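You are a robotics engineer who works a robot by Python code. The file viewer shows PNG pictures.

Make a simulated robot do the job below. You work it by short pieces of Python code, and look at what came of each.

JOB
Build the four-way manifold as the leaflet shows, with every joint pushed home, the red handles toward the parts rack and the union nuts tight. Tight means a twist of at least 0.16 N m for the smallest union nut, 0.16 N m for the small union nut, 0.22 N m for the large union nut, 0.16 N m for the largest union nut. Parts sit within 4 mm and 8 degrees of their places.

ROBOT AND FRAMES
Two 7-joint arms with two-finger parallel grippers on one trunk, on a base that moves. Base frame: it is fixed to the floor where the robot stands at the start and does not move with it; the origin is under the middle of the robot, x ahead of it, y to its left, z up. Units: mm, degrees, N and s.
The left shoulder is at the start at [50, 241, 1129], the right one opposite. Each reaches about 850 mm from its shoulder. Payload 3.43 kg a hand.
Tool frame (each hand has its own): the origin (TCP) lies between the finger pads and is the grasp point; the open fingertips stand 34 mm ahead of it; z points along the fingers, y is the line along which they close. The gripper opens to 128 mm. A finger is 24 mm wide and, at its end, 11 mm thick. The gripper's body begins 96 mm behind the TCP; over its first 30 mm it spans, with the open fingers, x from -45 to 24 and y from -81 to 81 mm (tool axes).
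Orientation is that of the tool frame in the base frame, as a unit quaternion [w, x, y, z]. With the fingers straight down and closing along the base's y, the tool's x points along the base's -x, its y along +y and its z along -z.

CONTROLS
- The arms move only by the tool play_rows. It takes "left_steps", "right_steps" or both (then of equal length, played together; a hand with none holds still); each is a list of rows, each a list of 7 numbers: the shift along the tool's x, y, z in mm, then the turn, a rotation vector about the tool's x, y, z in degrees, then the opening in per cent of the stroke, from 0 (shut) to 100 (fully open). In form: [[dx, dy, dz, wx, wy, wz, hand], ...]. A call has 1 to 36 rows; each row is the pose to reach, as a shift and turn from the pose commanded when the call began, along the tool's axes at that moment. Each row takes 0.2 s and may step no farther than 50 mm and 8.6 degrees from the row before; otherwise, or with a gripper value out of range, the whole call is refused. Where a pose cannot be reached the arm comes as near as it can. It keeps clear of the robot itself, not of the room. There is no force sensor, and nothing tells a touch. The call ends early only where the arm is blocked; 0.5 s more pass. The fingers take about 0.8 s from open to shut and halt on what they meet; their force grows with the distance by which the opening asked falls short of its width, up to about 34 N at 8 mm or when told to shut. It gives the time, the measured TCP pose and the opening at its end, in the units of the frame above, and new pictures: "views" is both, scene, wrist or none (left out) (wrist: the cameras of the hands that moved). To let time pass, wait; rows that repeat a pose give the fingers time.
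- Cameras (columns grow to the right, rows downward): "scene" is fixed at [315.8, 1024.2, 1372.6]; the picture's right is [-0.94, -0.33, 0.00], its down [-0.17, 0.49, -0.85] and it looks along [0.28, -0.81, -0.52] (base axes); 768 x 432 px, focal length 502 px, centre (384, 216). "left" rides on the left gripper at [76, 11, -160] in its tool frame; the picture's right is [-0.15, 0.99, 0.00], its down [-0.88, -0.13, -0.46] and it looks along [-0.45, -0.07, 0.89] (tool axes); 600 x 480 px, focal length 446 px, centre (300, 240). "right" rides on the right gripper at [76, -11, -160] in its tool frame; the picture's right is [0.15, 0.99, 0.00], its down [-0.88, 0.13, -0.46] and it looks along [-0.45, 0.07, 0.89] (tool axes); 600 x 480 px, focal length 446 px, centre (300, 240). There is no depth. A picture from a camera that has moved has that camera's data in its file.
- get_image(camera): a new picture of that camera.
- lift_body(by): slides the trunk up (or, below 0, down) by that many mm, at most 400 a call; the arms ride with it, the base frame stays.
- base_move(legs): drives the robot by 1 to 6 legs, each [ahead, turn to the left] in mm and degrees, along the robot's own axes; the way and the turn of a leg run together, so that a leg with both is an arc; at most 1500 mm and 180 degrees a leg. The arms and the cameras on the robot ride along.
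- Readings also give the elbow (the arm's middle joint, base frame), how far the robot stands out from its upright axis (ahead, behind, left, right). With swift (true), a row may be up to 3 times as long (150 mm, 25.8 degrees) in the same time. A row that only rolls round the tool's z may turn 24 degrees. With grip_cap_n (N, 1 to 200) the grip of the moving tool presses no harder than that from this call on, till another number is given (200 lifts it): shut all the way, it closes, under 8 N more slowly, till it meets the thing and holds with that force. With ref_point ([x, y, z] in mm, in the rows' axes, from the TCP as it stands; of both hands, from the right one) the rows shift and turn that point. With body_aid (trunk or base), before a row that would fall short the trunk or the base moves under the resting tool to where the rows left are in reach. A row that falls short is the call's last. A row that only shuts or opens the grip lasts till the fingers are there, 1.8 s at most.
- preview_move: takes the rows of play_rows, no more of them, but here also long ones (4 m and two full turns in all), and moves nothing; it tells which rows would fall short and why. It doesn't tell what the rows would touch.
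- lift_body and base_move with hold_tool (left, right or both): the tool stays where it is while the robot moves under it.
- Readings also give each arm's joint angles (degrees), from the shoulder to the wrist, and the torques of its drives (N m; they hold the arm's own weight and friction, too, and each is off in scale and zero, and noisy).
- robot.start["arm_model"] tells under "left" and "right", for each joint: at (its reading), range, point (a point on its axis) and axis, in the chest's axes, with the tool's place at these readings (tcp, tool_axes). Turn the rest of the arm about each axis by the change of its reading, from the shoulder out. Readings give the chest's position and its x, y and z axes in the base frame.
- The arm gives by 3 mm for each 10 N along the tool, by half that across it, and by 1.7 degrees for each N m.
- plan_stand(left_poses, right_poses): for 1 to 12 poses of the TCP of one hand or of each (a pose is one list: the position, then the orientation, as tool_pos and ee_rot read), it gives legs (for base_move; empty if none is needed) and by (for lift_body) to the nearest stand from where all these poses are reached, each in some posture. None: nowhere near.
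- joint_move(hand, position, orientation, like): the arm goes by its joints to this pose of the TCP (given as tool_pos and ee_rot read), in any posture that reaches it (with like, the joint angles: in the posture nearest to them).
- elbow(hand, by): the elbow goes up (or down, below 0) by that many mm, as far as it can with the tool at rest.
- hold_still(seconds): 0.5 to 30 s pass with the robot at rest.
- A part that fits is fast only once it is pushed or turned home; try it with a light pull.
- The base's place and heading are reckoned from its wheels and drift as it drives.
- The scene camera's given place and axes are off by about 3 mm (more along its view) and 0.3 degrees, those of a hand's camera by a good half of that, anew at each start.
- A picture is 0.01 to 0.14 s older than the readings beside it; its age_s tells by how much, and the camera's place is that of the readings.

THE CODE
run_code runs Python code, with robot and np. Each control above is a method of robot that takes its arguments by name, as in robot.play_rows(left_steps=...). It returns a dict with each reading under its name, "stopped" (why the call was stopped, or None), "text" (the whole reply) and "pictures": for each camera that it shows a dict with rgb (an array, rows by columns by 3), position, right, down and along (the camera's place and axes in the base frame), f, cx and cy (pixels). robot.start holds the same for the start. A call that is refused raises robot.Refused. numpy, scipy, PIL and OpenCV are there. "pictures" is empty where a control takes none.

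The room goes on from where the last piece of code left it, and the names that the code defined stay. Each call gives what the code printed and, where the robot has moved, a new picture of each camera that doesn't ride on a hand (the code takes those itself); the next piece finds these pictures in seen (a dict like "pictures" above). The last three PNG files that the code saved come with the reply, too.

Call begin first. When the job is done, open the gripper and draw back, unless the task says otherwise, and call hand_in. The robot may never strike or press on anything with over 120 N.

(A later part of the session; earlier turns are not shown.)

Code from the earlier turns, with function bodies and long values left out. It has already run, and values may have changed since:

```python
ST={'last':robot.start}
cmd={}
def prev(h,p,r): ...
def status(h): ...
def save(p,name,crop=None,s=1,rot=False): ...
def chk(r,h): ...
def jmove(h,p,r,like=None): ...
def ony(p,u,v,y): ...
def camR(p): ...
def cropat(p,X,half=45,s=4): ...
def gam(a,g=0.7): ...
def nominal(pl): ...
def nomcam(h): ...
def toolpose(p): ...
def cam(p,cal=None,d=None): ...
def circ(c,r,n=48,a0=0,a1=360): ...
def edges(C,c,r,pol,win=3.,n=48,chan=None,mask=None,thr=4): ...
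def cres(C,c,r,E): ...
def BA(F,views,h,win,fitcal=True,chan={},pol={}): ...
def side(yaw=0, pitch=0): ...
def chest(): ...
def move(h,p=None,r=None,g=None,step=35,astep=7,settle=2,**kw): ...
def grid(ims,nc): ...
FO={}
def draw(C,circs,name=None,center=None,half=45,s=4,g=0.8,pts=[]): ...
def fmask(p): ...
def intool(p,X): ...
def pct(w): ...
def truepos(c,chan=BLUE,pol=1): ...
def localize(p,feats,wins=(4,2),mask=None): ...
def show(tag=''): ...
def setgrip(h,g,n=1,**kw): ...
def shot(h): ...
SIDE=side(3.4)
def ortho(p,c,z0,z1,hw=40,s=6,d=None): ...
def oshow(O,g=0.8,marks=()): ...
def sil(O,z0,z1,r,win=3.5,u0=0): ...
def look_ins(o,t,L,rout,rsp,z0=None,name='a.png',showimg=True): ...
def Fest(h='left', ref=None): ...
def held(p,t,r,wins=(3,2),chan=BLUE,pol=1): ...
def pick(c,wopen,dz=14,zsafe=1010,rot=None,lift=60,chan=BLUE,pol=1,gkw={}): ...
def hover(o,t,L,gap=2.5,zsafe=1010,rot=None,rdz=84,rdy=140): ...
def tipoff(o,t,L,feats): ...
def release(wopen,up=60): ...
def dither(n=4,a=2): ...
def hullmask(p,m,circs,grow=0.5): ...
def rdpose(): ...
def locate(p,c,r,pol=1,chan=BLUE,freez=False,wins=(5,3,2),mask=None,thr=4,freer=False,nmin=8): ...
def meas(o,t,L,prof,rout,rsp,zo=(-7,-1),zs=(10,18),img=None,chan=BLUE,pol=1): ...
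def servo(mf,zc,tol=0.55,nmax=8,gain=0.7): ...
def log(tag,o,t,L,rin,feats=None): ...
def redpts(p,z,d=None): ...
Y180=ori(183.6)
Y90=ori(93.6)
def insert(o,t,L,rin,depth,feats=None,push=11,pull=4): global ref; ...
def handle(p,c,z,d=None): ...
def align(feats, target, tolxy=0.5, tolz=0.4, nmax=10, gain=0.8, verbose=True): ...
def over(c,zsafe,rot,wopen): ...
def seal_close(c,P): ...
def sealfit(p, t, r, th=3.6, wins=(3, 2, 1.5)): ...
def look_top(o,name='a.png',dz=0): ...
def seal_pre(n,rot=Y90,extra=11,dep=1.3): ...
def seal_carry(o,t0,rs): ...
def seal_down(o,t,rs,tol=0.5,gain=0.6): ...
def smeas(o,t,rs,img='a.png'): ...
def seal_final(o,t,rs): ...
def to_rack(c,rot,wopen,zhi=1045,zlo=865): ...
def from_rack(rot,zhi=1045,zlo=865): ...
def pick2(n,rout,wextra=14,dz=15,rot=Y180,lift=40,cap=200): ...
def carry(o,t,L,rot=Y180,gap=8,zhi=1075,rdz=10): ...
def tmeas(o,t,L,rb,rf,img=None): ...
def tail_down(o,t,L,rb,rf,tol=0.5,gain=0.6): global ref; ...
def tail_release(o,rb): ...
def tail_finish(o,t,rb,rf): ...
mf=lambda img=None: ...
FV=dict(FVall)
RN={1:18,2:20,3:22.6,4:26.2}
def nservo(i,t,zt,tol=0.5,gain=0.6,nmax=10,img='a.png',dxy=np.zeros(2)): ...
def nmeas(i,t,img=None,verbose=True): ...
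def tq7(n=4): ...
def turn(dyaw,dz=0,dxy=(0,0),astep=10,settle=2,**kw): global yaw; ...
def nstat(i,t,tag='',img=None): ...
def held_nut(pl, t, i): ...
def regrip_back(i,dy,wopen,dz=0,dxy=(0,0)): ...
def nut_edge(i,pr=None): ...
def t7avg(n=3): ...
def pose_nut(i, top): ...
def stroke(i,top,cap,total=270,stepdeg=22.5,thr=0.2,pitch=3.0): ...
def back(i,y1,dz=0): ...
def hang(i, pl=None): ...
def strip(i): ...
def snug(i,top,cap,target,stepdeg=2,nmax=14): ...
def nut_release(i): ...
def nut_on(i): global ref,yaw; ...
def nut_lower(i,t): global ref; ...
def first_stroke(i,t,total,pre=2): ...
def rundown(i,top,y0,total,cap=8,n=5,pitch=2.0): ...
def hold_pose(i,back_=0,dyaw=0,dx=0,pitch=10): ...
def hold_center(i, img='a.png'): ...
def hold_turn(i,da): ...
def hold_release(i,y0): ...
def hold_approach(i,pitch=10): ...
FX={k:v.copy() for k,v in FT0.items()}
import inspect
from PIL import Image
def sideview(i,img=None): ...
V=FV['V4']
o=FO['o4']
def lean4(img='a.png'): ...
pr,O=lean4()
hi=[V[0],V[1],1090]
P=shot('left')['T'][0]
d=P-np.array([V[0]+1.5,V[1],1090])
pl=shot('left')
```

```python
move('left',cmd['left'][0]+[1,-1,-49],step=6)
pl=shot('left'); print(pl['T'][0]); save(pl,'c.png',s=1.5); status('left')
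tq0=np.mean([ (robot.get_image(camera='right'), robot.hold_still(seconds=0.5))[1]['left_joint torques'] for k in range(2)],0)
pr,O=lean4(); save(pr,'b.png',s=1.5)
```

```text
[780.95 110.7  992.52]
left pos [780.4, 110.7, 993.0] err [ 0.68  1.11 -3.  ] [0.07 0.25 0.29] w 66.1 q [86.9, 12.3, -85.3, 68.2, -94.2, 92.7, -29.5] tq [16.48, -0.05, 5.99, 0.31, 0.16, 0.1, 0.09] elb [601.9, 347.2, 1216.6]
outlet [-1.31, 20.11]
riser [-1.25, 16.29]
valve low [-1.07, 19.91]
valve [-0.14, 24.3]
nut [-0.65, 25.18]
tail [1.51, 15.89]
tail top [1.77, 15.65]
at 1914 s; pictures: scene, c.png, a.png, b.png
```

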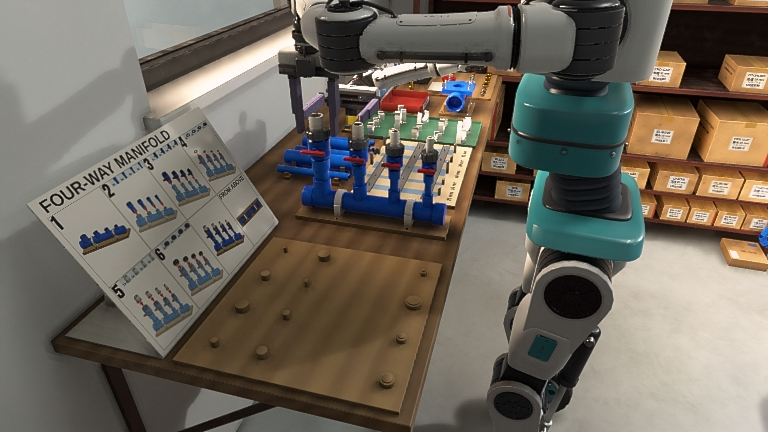

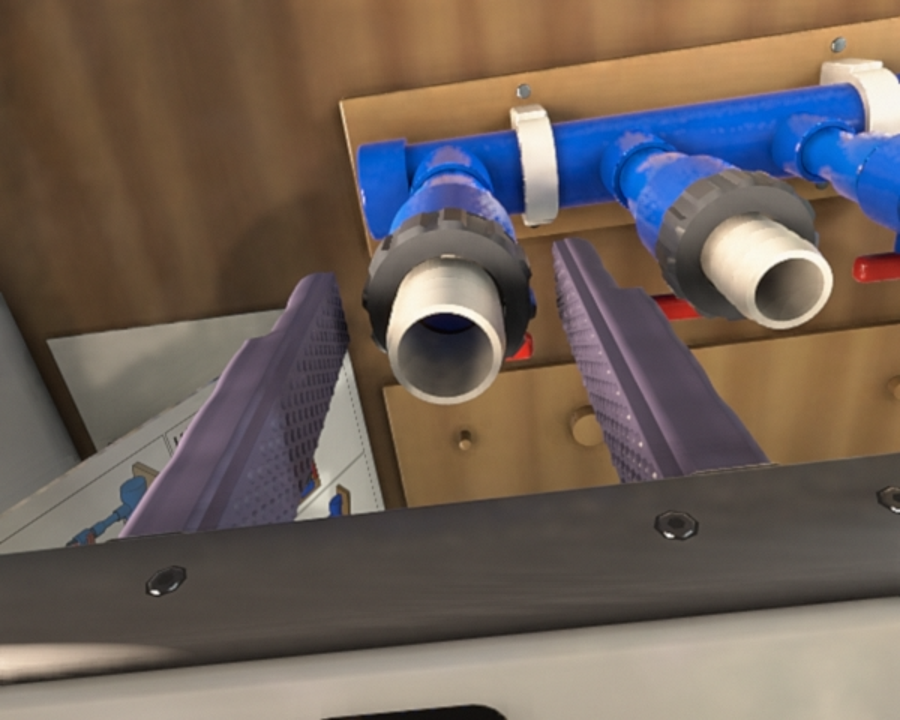

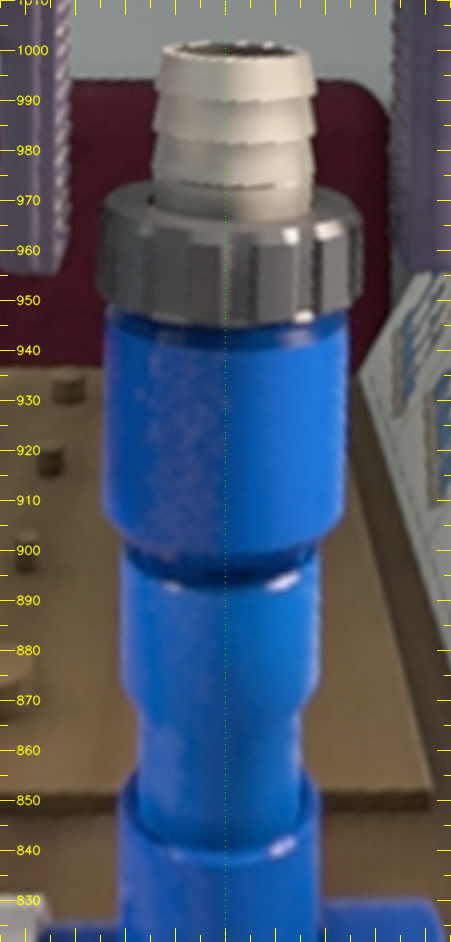

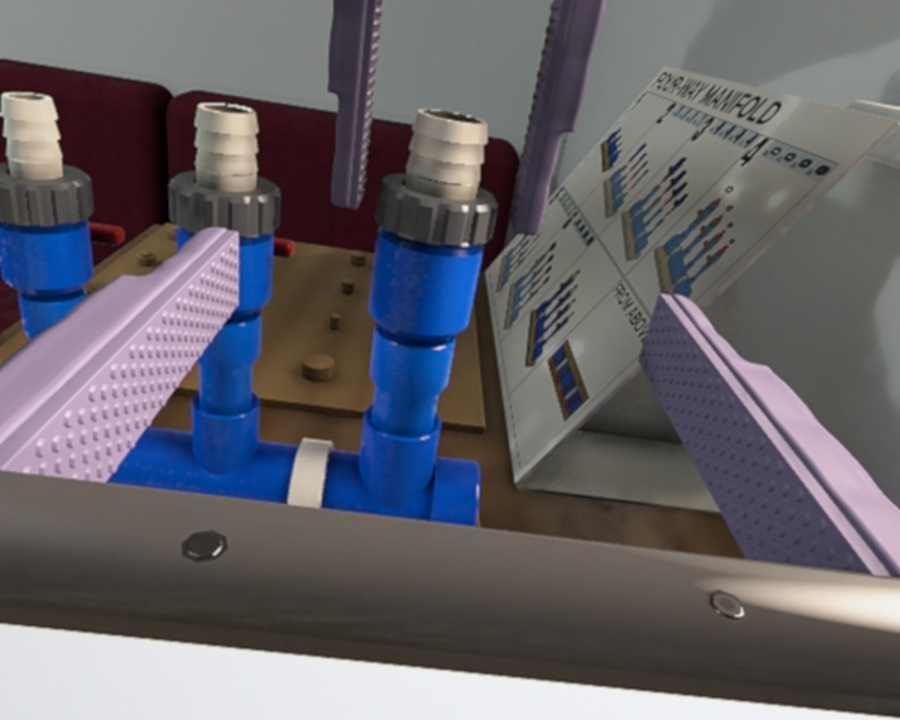

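```python
def off4():
    pr=shot('right'); O=ortho(pr,o,o[2]-25,1010,s=5,hw=45)
    a=sil(O,o[2]-12,o[2]-4,o[3]+4.5,win=4)[0]
    return [round(float(sil(O,z0,z1,r,win=4)[0]-a),2) for z0,z1,r in[(V[2]-72,V[2]-62,V[3]+1.5),(V[2]-32,V[2]-24,V[3]+5),(V[2]+14,V[2]+22,16)]],a,O
ex=np.array([np.cos(np.radians(3.6)),np.sin(np.radians(3.6)),0])
p_start=cmd['left'][0].copy()
move('left',p_start-3.5*ex,step=2)
tq0=np.array(ST['last']['left_joint torques'])
for k in range(8):
    move('left',cmd['left'][0]-1.0*ex,step=1)
    F=Fest(ref=tq0); d,a,O=off4()
    print('cmd %.1f'%((cmd['left'][0]-p_start)@ex),'pos',ST['last']['left_tool_pos'],'w',ST['last']['left_grip_width'],'F',F.round(1),'off',d,'outlet',a)
    if d[2]<0.3 or abs(F[0])>12: break
Image.fromarray(oshow(O)).save('a.png')
```

```text
cmd -4.5 pos [777.5, 110.0, 991.1] w 66.1 F [-0.3  1.1  0.8] off [0.28, 1.23, 2.88] outlet -1.51
cmd -5.5 pos [776.5, 110.9, 991.5] w 66.1 F [-0.6  1.3  1. ] off [0.26, 1.24, 2.88] outlet -1.51
cmd -6.5 pos [774.3, 109.1, 992.2] w 66.1 F [-0.1  1.3  1.1] off [0.27, 1.23, 2.87] outlet -1.51
cmd -7.5 pos [773.6, 109.0, 991.3] w 66.1 F [-0.5  0.5  0.6] off [0.27, 1.23, 2.8] outlet -1.78
cmd -8.5 pos [773.7, 108.1, 992.3] w 66.1 F [-0.2  0.6  1. ] off [0.27, 1.24, 2.85] outlet -1.51
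cmd -9.5 pos [772.2, 108.4, 993.2] w 66.6 F [-4.1  2.  -0.4] off [0.21, 0.79, 1.97] outlet -1.54
cmd -10.5 pos [772.0, 108.7, 993.7] w 66.5 F [-4.7  1.7 -1.1] off [0.21, 0.43, 1.25] outlet -1.52
cmd -11.5 pos [771.6, 108.5, 993.9] w 66.5 F [-4.1 -0.4 -1.7] off [0.19, 0.17, 0.77] outlet -1.51
at 1922 s; pictures: scene, a.png
```

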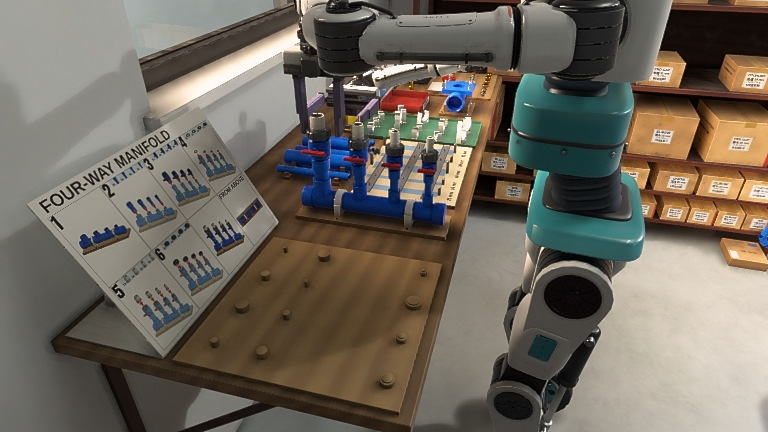

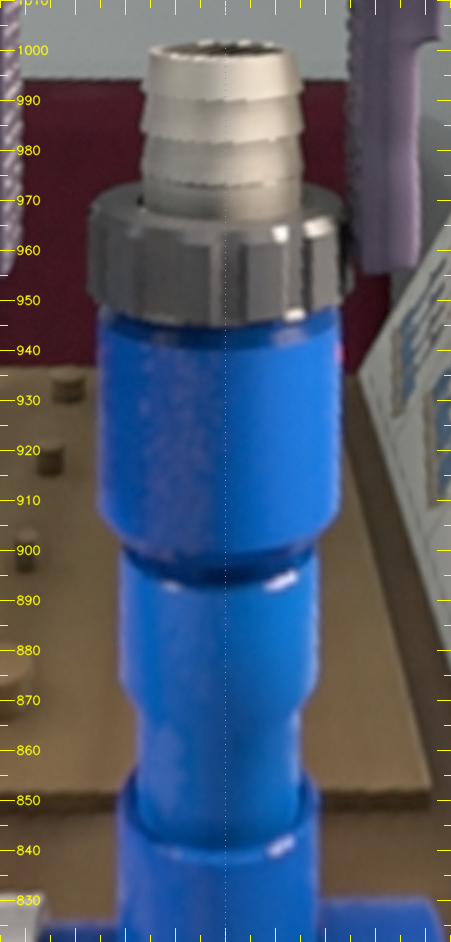

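```python
move('left',cmd['left'][0]-0.6*ex,step=1)
print(Fest(ref=tq0).round(1),off4()[:2])
move('left',p_start-2.5*ex,step=2)
robot.hold_still(seconds=2)
d,a,O=off4(); print('released',d,a)
Image.fromarray(oshow(O)).save('a.png'); save(shot('left'),'c.png',s=1.5)
```

```text
[-4.4 -0.1 -1.4] ([0.2, -0.24, -0.11], np.float64(-1.56))
released [0.3, -0.04, 0.33] -1.43
at 1926 s; pictures: scene, a.png, c.png
```

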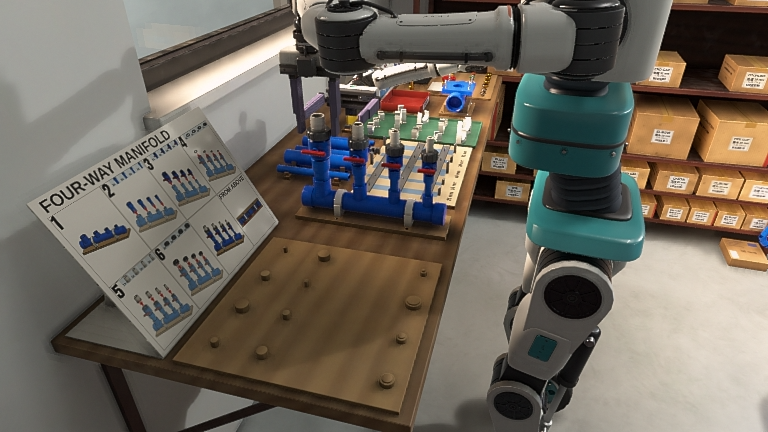

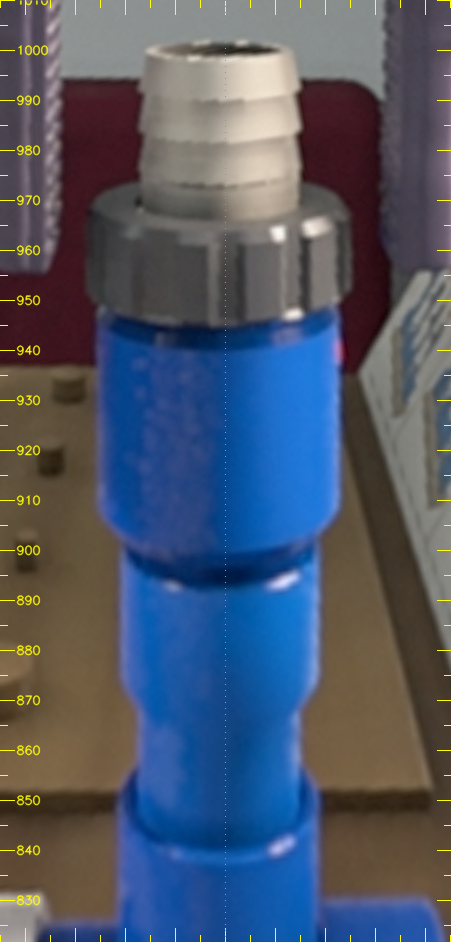

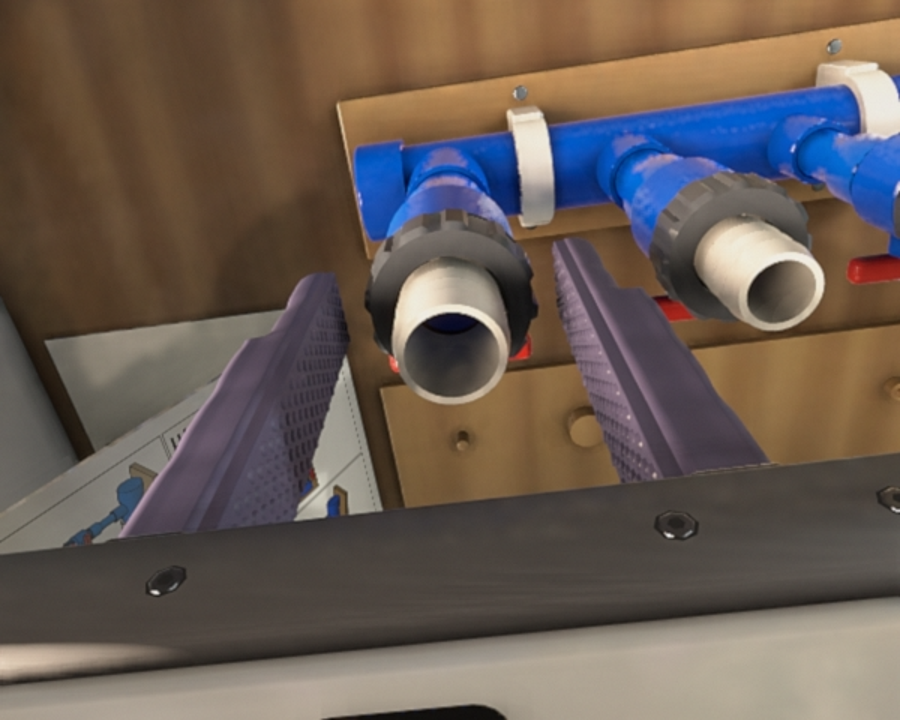

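```python
move('left',cmd['left'][0]+[0,0,55],step=7,settle=0)
move('left',cmd['left'][0]+[0,0,40],step=15)
import types
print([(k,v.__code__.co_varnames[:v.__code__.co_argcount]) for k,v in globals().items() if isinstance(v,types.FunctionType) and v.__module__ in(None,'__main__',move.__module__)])
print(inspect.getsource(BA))
pl=shot('left'); save(pl,'c.png',s=1.5); print([hang(i,pl) for i in (2,3,4)])
```

```text
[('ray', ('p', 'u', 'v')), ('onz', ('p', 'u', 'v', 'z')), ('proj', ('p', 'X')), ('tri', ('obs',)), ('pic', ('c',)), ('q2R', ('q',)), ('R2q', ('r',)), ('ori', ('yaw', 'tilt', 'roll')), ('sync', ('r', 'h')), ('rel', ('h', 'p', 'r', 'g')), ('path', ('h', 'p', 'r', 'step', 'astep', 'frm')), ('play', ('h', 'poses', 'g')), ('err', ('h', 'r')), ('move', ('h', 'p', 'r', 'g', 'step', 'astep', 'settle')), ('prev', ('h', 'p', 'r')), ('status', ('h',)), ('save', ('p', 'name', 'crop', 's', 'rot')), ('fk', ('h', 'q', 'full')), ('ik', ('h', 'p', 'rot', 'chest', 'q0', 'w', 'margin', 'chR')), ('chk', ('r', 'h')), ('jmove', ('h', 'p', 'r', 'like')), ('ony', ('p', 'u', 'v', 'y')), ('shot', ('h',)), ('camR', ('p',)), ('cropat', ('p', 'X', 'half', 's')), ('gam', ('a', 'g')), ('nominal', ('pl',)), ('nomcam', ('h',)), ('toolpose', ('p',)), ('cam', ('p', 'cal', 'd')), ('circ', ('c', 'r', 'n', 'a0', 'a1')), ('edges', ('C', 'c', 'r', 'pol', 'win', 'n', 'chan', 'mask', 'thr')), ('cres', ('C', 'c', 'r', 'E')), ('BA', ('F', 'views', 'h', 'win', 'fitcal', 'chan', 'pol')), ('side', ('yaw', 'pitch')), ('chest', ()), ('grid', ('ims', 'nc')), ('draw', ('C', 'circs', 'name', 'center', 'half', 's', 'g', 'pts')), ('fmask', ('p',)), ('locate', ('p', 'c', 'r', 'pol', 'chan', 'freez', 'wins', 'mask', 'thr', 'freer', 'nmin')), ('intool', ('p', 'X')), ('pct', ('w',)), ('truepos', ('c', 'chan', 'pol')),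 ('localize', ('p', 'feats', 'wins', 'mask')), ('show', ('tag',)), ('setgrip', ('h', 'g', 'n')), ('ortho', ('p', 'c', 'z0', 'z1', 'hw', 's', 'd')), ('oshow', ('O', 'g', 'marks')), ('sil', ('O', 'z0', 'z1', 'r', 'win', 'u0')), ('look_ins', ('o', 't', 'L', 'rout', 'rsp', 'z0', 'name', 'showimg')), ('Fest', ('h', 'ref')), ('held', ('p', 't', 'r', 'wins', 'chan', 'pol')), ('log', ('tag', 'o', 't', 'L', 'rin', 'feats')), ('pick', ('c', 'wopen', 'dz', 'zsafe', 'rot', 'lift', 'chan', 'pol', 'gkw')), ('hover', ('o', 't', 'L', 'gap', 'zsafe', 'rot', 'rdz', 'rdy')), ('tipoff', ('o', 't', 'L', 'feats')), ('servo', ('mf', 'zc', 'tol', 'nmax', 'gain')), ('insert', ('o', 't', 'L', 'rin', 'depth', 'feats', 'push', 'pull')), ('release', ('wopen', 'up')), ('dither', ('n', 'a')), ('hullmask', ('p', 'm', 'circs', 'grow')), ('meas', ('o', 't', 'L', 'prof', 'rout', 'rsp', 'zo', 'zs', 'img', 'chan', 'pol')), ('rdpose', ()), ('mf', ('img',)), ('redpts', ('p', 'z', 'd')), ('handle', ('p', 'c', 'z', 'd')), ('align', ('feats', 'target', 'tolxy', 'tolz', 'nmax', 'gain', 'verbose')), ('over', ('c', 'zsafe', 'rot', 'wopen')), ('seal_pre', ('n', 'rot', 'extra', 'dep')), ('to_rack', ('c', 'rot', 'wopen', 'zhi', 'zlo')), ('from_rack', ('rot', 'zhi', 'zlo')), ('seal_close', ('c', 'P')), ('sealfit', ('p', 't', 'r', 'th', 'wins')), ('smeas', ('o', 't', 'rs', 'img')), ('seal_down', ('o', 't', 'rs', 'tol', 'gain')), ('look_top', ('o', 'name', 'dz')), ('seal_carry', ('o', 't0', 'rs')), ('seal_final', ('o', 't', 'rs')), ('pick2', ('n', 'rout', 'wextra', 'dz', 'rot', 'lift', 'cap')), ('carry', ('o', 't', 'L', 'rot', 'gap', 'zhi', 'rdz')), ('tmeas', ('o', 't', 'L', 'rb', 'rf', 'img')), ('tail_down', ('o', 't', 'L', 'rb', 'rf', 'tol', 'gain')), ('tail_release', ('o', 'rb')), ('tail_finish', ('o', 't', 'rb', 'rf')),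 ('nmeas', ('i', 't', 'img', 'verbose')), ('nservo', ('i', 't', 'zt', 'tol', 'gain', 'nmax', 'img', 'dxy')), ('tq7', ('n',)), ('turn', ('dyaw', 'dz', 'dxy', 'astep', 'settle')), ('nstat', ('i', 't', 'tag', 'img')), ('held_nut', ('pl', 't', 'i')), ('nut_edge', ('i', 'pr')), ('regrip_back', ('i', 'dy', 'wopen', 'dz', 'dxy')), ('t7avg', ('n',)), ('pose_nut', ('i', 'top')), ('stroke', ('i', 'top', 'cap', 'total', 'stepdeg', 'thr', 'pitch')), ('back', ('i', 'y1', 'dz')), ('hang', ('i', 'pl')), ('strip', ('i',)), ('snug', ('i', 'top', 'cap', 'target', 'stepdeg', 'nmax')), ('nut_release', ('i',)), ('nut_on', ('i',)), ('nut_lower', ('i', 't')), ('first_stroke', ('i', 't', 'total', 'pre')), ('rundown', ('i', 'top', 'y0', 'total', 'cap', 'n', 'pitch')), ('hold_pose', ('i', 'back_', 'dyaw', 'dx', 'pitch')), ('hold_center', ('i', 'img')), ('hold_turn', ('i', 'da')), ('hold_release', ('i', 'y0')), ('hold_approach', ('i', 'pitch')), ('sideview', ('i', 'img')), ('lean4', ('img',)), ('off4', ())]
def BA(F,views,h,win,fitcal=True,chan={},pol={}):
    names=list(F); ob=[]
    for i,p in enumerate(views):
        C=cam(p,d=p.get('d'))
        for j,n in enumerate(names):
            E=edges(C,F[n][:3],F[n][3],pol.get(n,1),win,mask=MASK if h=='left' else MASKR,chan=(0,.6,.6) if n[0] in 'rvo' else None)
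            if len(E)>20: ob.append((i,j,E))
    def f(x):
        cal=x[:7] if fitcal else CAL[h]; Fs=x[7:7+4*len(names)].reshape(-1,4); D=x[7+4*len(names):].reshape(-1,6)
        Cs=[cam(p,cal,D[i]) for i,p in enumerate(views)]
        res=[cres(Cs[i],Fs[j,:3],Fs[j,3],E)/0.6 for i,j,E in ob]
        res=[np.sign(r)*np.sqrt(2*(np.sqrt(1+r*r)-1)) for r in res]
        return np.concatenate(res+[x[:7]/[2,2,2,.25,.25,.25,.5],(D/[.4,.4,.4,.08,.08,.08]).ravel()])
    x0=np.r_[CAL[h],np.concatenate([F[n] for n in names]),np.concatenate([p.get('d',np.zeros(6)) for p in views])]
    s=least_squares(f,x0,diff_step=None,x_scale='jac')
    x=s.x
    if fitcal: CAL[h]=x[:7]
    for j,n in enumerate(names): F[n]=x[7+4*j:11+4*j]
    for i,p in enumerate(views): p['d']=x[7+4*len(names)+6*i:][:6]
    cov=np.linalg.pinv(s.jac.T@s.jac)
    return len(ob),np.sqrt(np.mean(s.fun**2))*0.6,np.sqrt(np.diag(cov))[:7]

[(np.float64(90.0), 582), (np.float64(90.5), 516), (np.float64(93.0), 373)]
at 1929 s; pictures: scene, c.png
```

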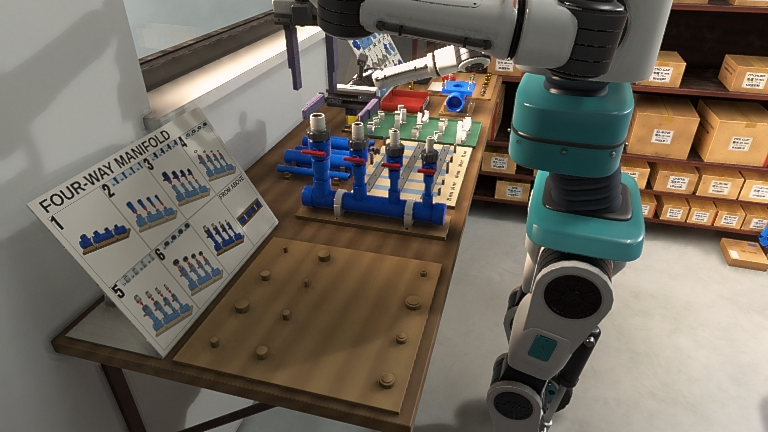

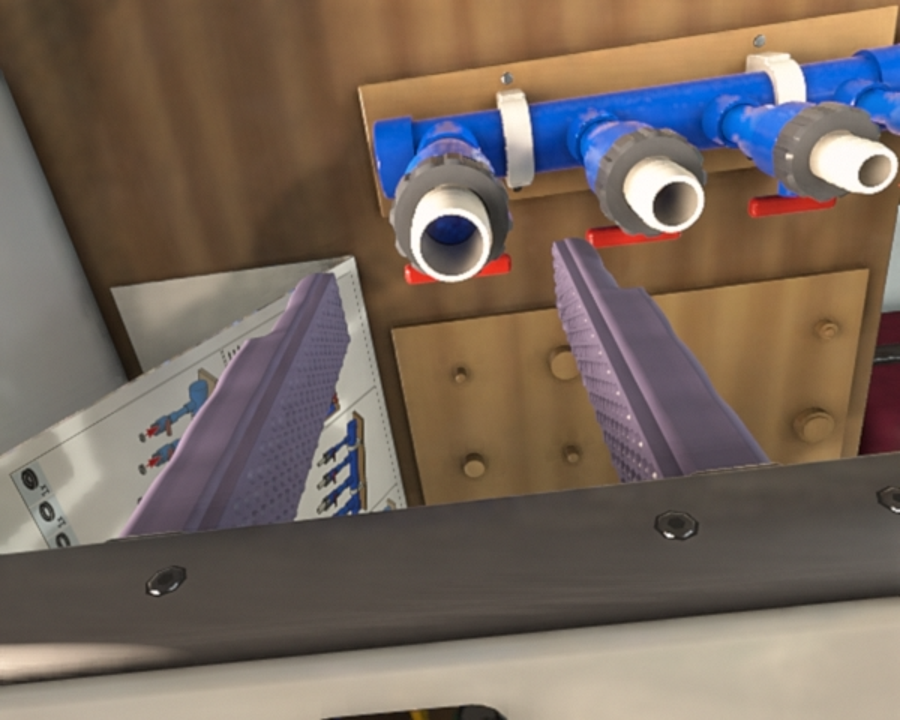

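```python
setgrip('left',100,n=1)
views=[]
for p,r in [([760,110,1085],Y90),([700,150,1085],Y90),([660,190,1085],Y90),([600,150,1085],Y90)]:
    t=prev('left',p,r)
    if 'every row' not in t: print(p,t); continue
    move('left',p,r,step=25); views.append(shot('left'))
for p,r in [([640,140,1090],Y180),([720,140,1090],Y180)]:
    t=prev('left',p,r)
    if 'every row' not in t: print(p,t); continue
    move('left',p,r,step=25,astep=8); views.append(shot('left'))
yaw=183.6
FY={k:v.copy() for k,v in FX.items()}; FY['T4'][:2]=[779.6,111.2]
for w in (4,2.5): print(BA(FY,views,'left',w,fitcal=False)[:2])
for i in (1,2,3,4):
    print(i,FY['T%d'%i].round(2),'vs outlet',(FY['T%d'%i][:2]-FO['o%d'%i][:2]).round(2),'dz vs before',round(FY['T%d'%i][2]-FX['T%d'%i][2],2),[None if hang(i,v) is None else (float(hang(i,v)[0]),hang(i,v)[1]) for v in views])
Image.fromarray(grid([v['rgb'] for v in views],3)).save('a.png')
```

```text
(17, np.float64(0.14753930430388745))
(17, np.float64(0.1496039138317202))
1 [535.24  95.79 974.31   4.29] vs outlet [0.49 0.07] dz vs before 1.14 [(86.0, 252), (91.0, 797), (93.0, 957), (92.0, 752), (92.5, 418), (91.5, 206)]
2 [609.53  99.66 979.86   6.28] vs outlet [-0.04 -0.64] dz vs before 1.06 [(86.0, 597), (92.5, 828), (92.5, 1010), (92.5, 859), (94.0, 680), (93.5, 486)]
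3 [689.54 104.81 987.46   8.76] vs outlet [ 0.28 -0.5 ] dz vs before 0.85 [(86.0, 516), (92.5, 920), (92.0, 1151), (94.0, 865), (92.5, 1064), (92.0, 781)]
4 [777.88 111.51 998.33  12.26] vs outlet [-1.53  0.58] dz vs before 0.53 [(94.0, 360), (93.5, 949), (92.5, 1324), (93.0, 684), None, (92.5, 1395)]
at 1939 s; pictures: scene, a.png
```

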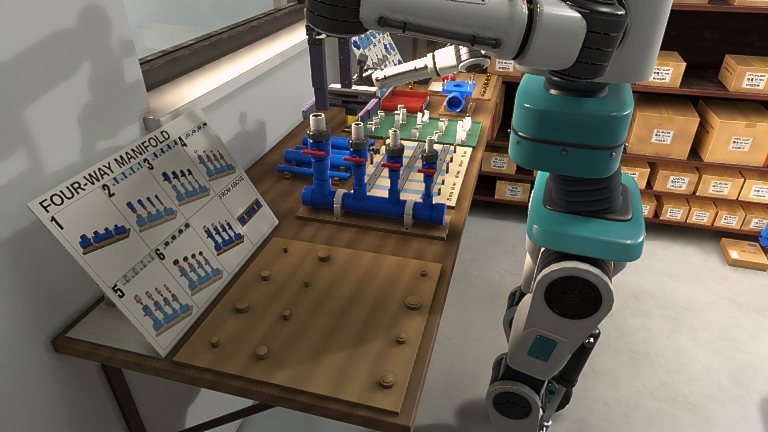

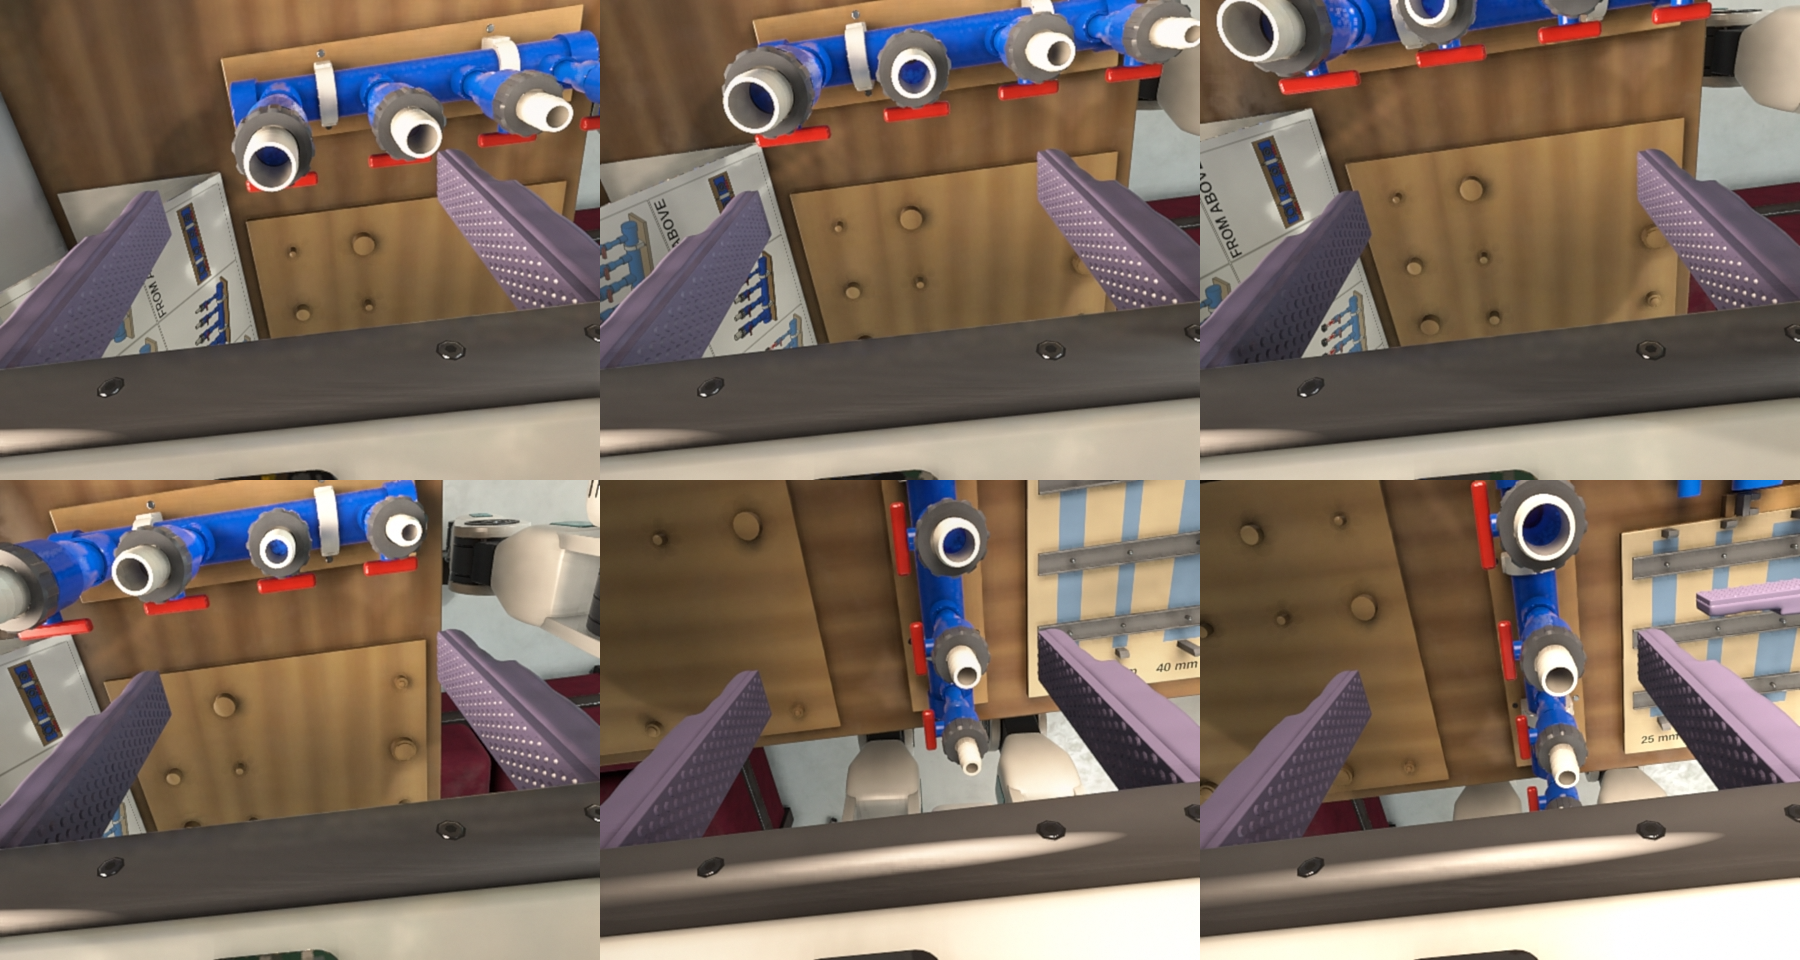

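```python
print('before wait',off4()[:2])
robot.hold_still(seconds=10)
ST['last']=robot.hold_still(seconds=0.5)
print('after wait',off4()[:2])
pr,O=lean4()
for h,p,r in [('right',[V[0]+15,-80,1000],SIDE),('right',[620,-150,1030],SIDE),('left',[640,230,1100],Y180),('left',[610,320,1100],Y180)]:
    t=prev(h,p,r); print(h,p,t)
    if 'every row' in t: move(h,p,r,g=100,step=25)
status('left'); status('right')
im=robot.get_image(camera='scene')
Image.fromarray(im['pictures']['scene']['rgb']).resize((1536,864),Image.LANCZOS).save('c.png')
save(shot('right'),'b.png',s=1.5)
```

```text
before wait ([0.21, -0.19, 0.16], np.float64(-1.66))
after wait ([0.23, -0.18, 0.13], np.float64(-1.62))
outlet [-1.62, 20.07]
riser [-1.56, 16.26]
valve low [-1.39, 19.86]
valve [-1.79, 24.25]
nut [-1.69, 26.63]
tail [-1.49, 15.94]
tail top [-1.55, 15.79]
right [np.float64(794.273943526185), -80, 1000] every row is in reach
right [620, -150, 1030] every row is in reach
left [640, 230, 1100] every row is in reach
left [610, 320, 1100] every row is in reach
left pos [610.8, 320.2, 1097.3] err [ 0.8  0.2 -2.7] [0.11 0.   0.3 ] w 128.0 q [99.9, 61.7, -81.0, 121.2, -76.4, 102.7, 66.0] tq [10.49, -1.67, 5.21, -1.75, 0.1, 0.15, 0.13] elb [459.4, 569.9, 1263.7]
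right pos [622.7, -151.3, 1032.2] err [ 2.7 -1.3  2.2] [-0.06 -0.06 -0.02] w 127.4 q [28.8, 67.2, -48.0, 91.2, -17.2, 76.2, -106.2] tq [8.38, 8.08, 5.6, 2.6, 1.07, 0.32, 0.0] elb [358.0, -455.8, 1121.0]
at 1955 s; pictures: scene, a.png, c.png, b.png
```

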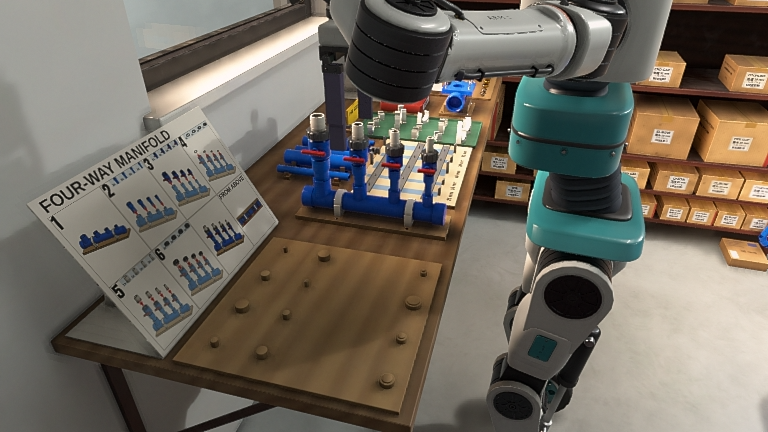

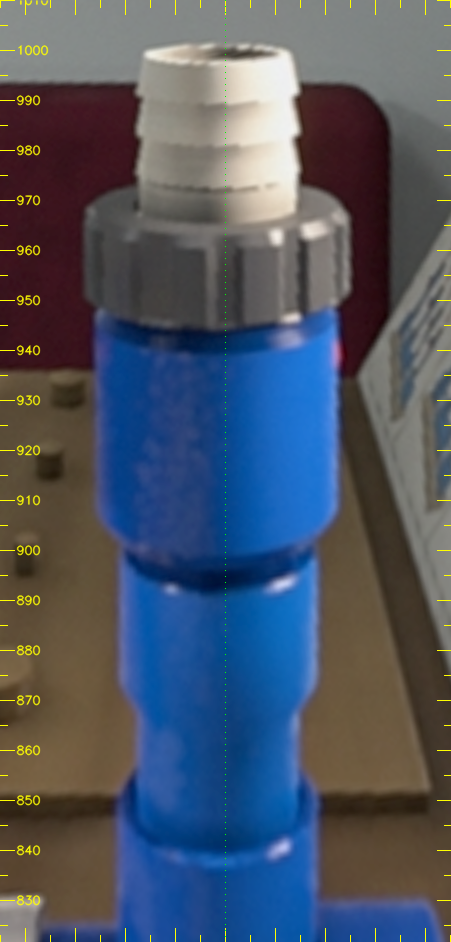

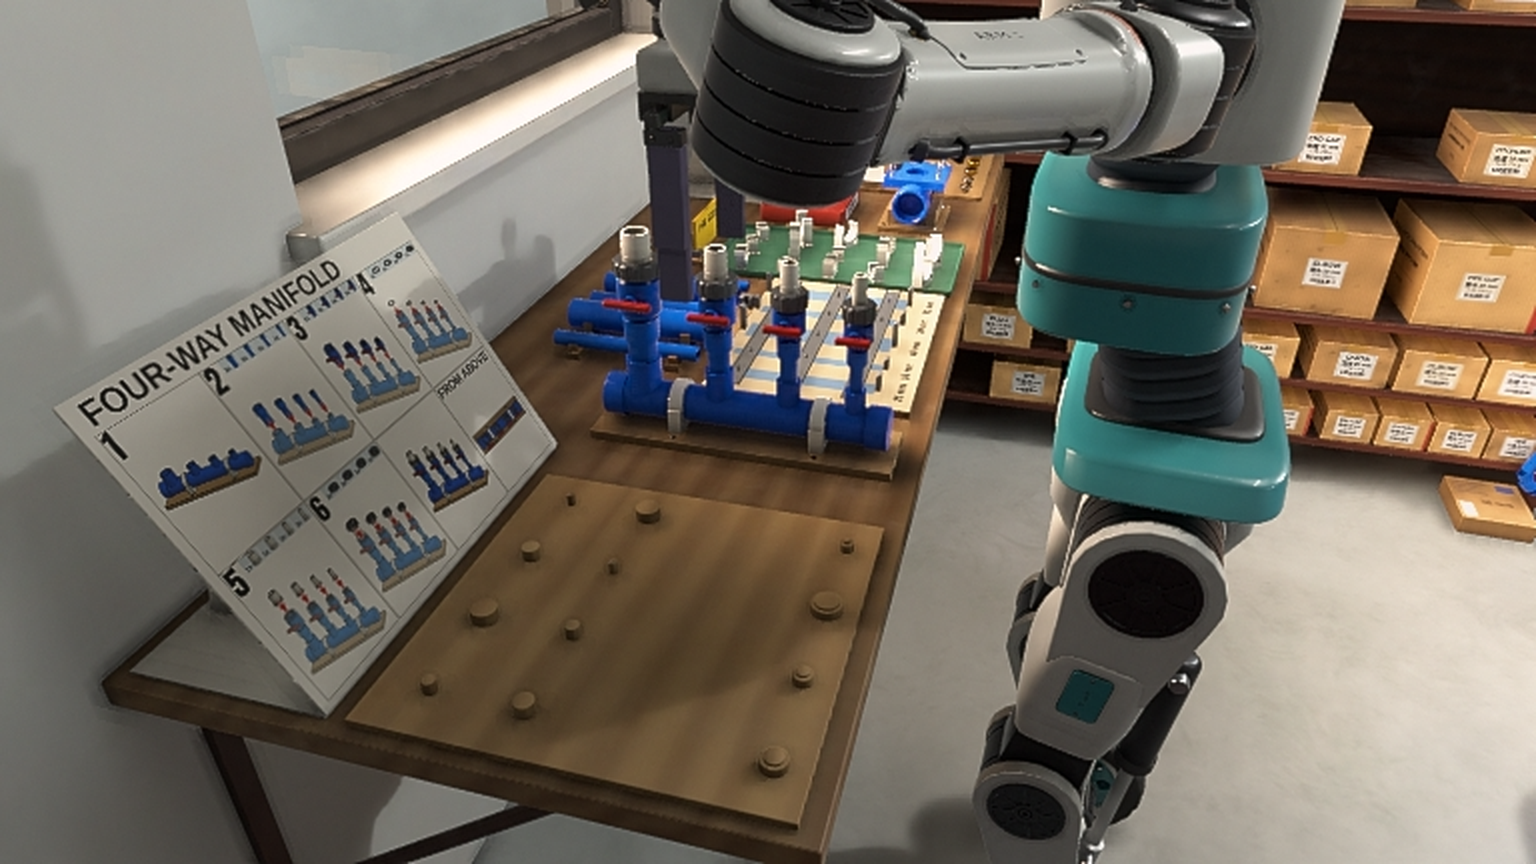

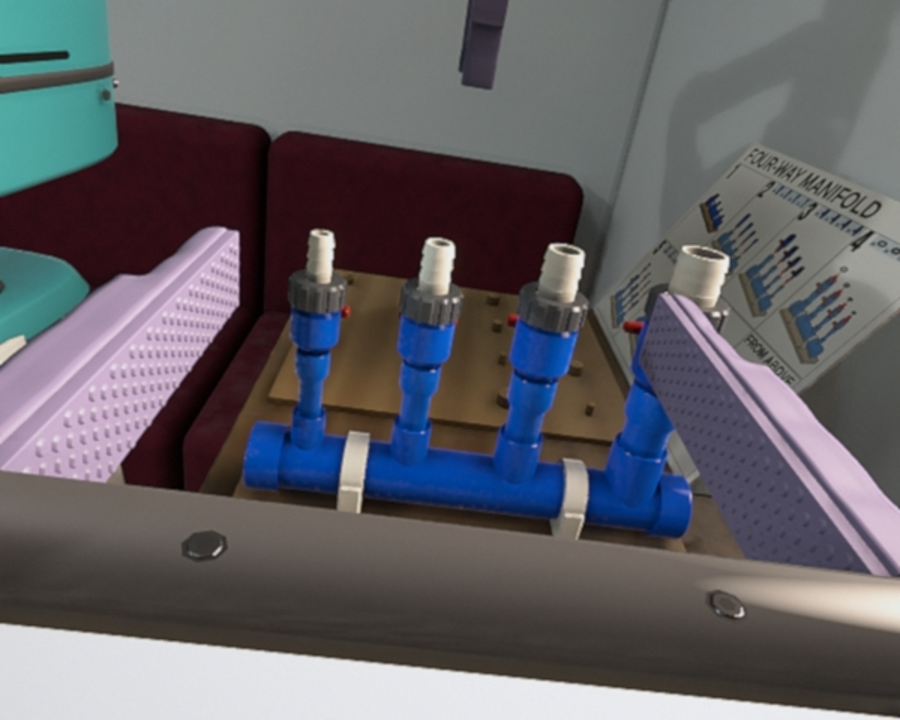

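Request:
hand_in()

```text
Handed in.
```

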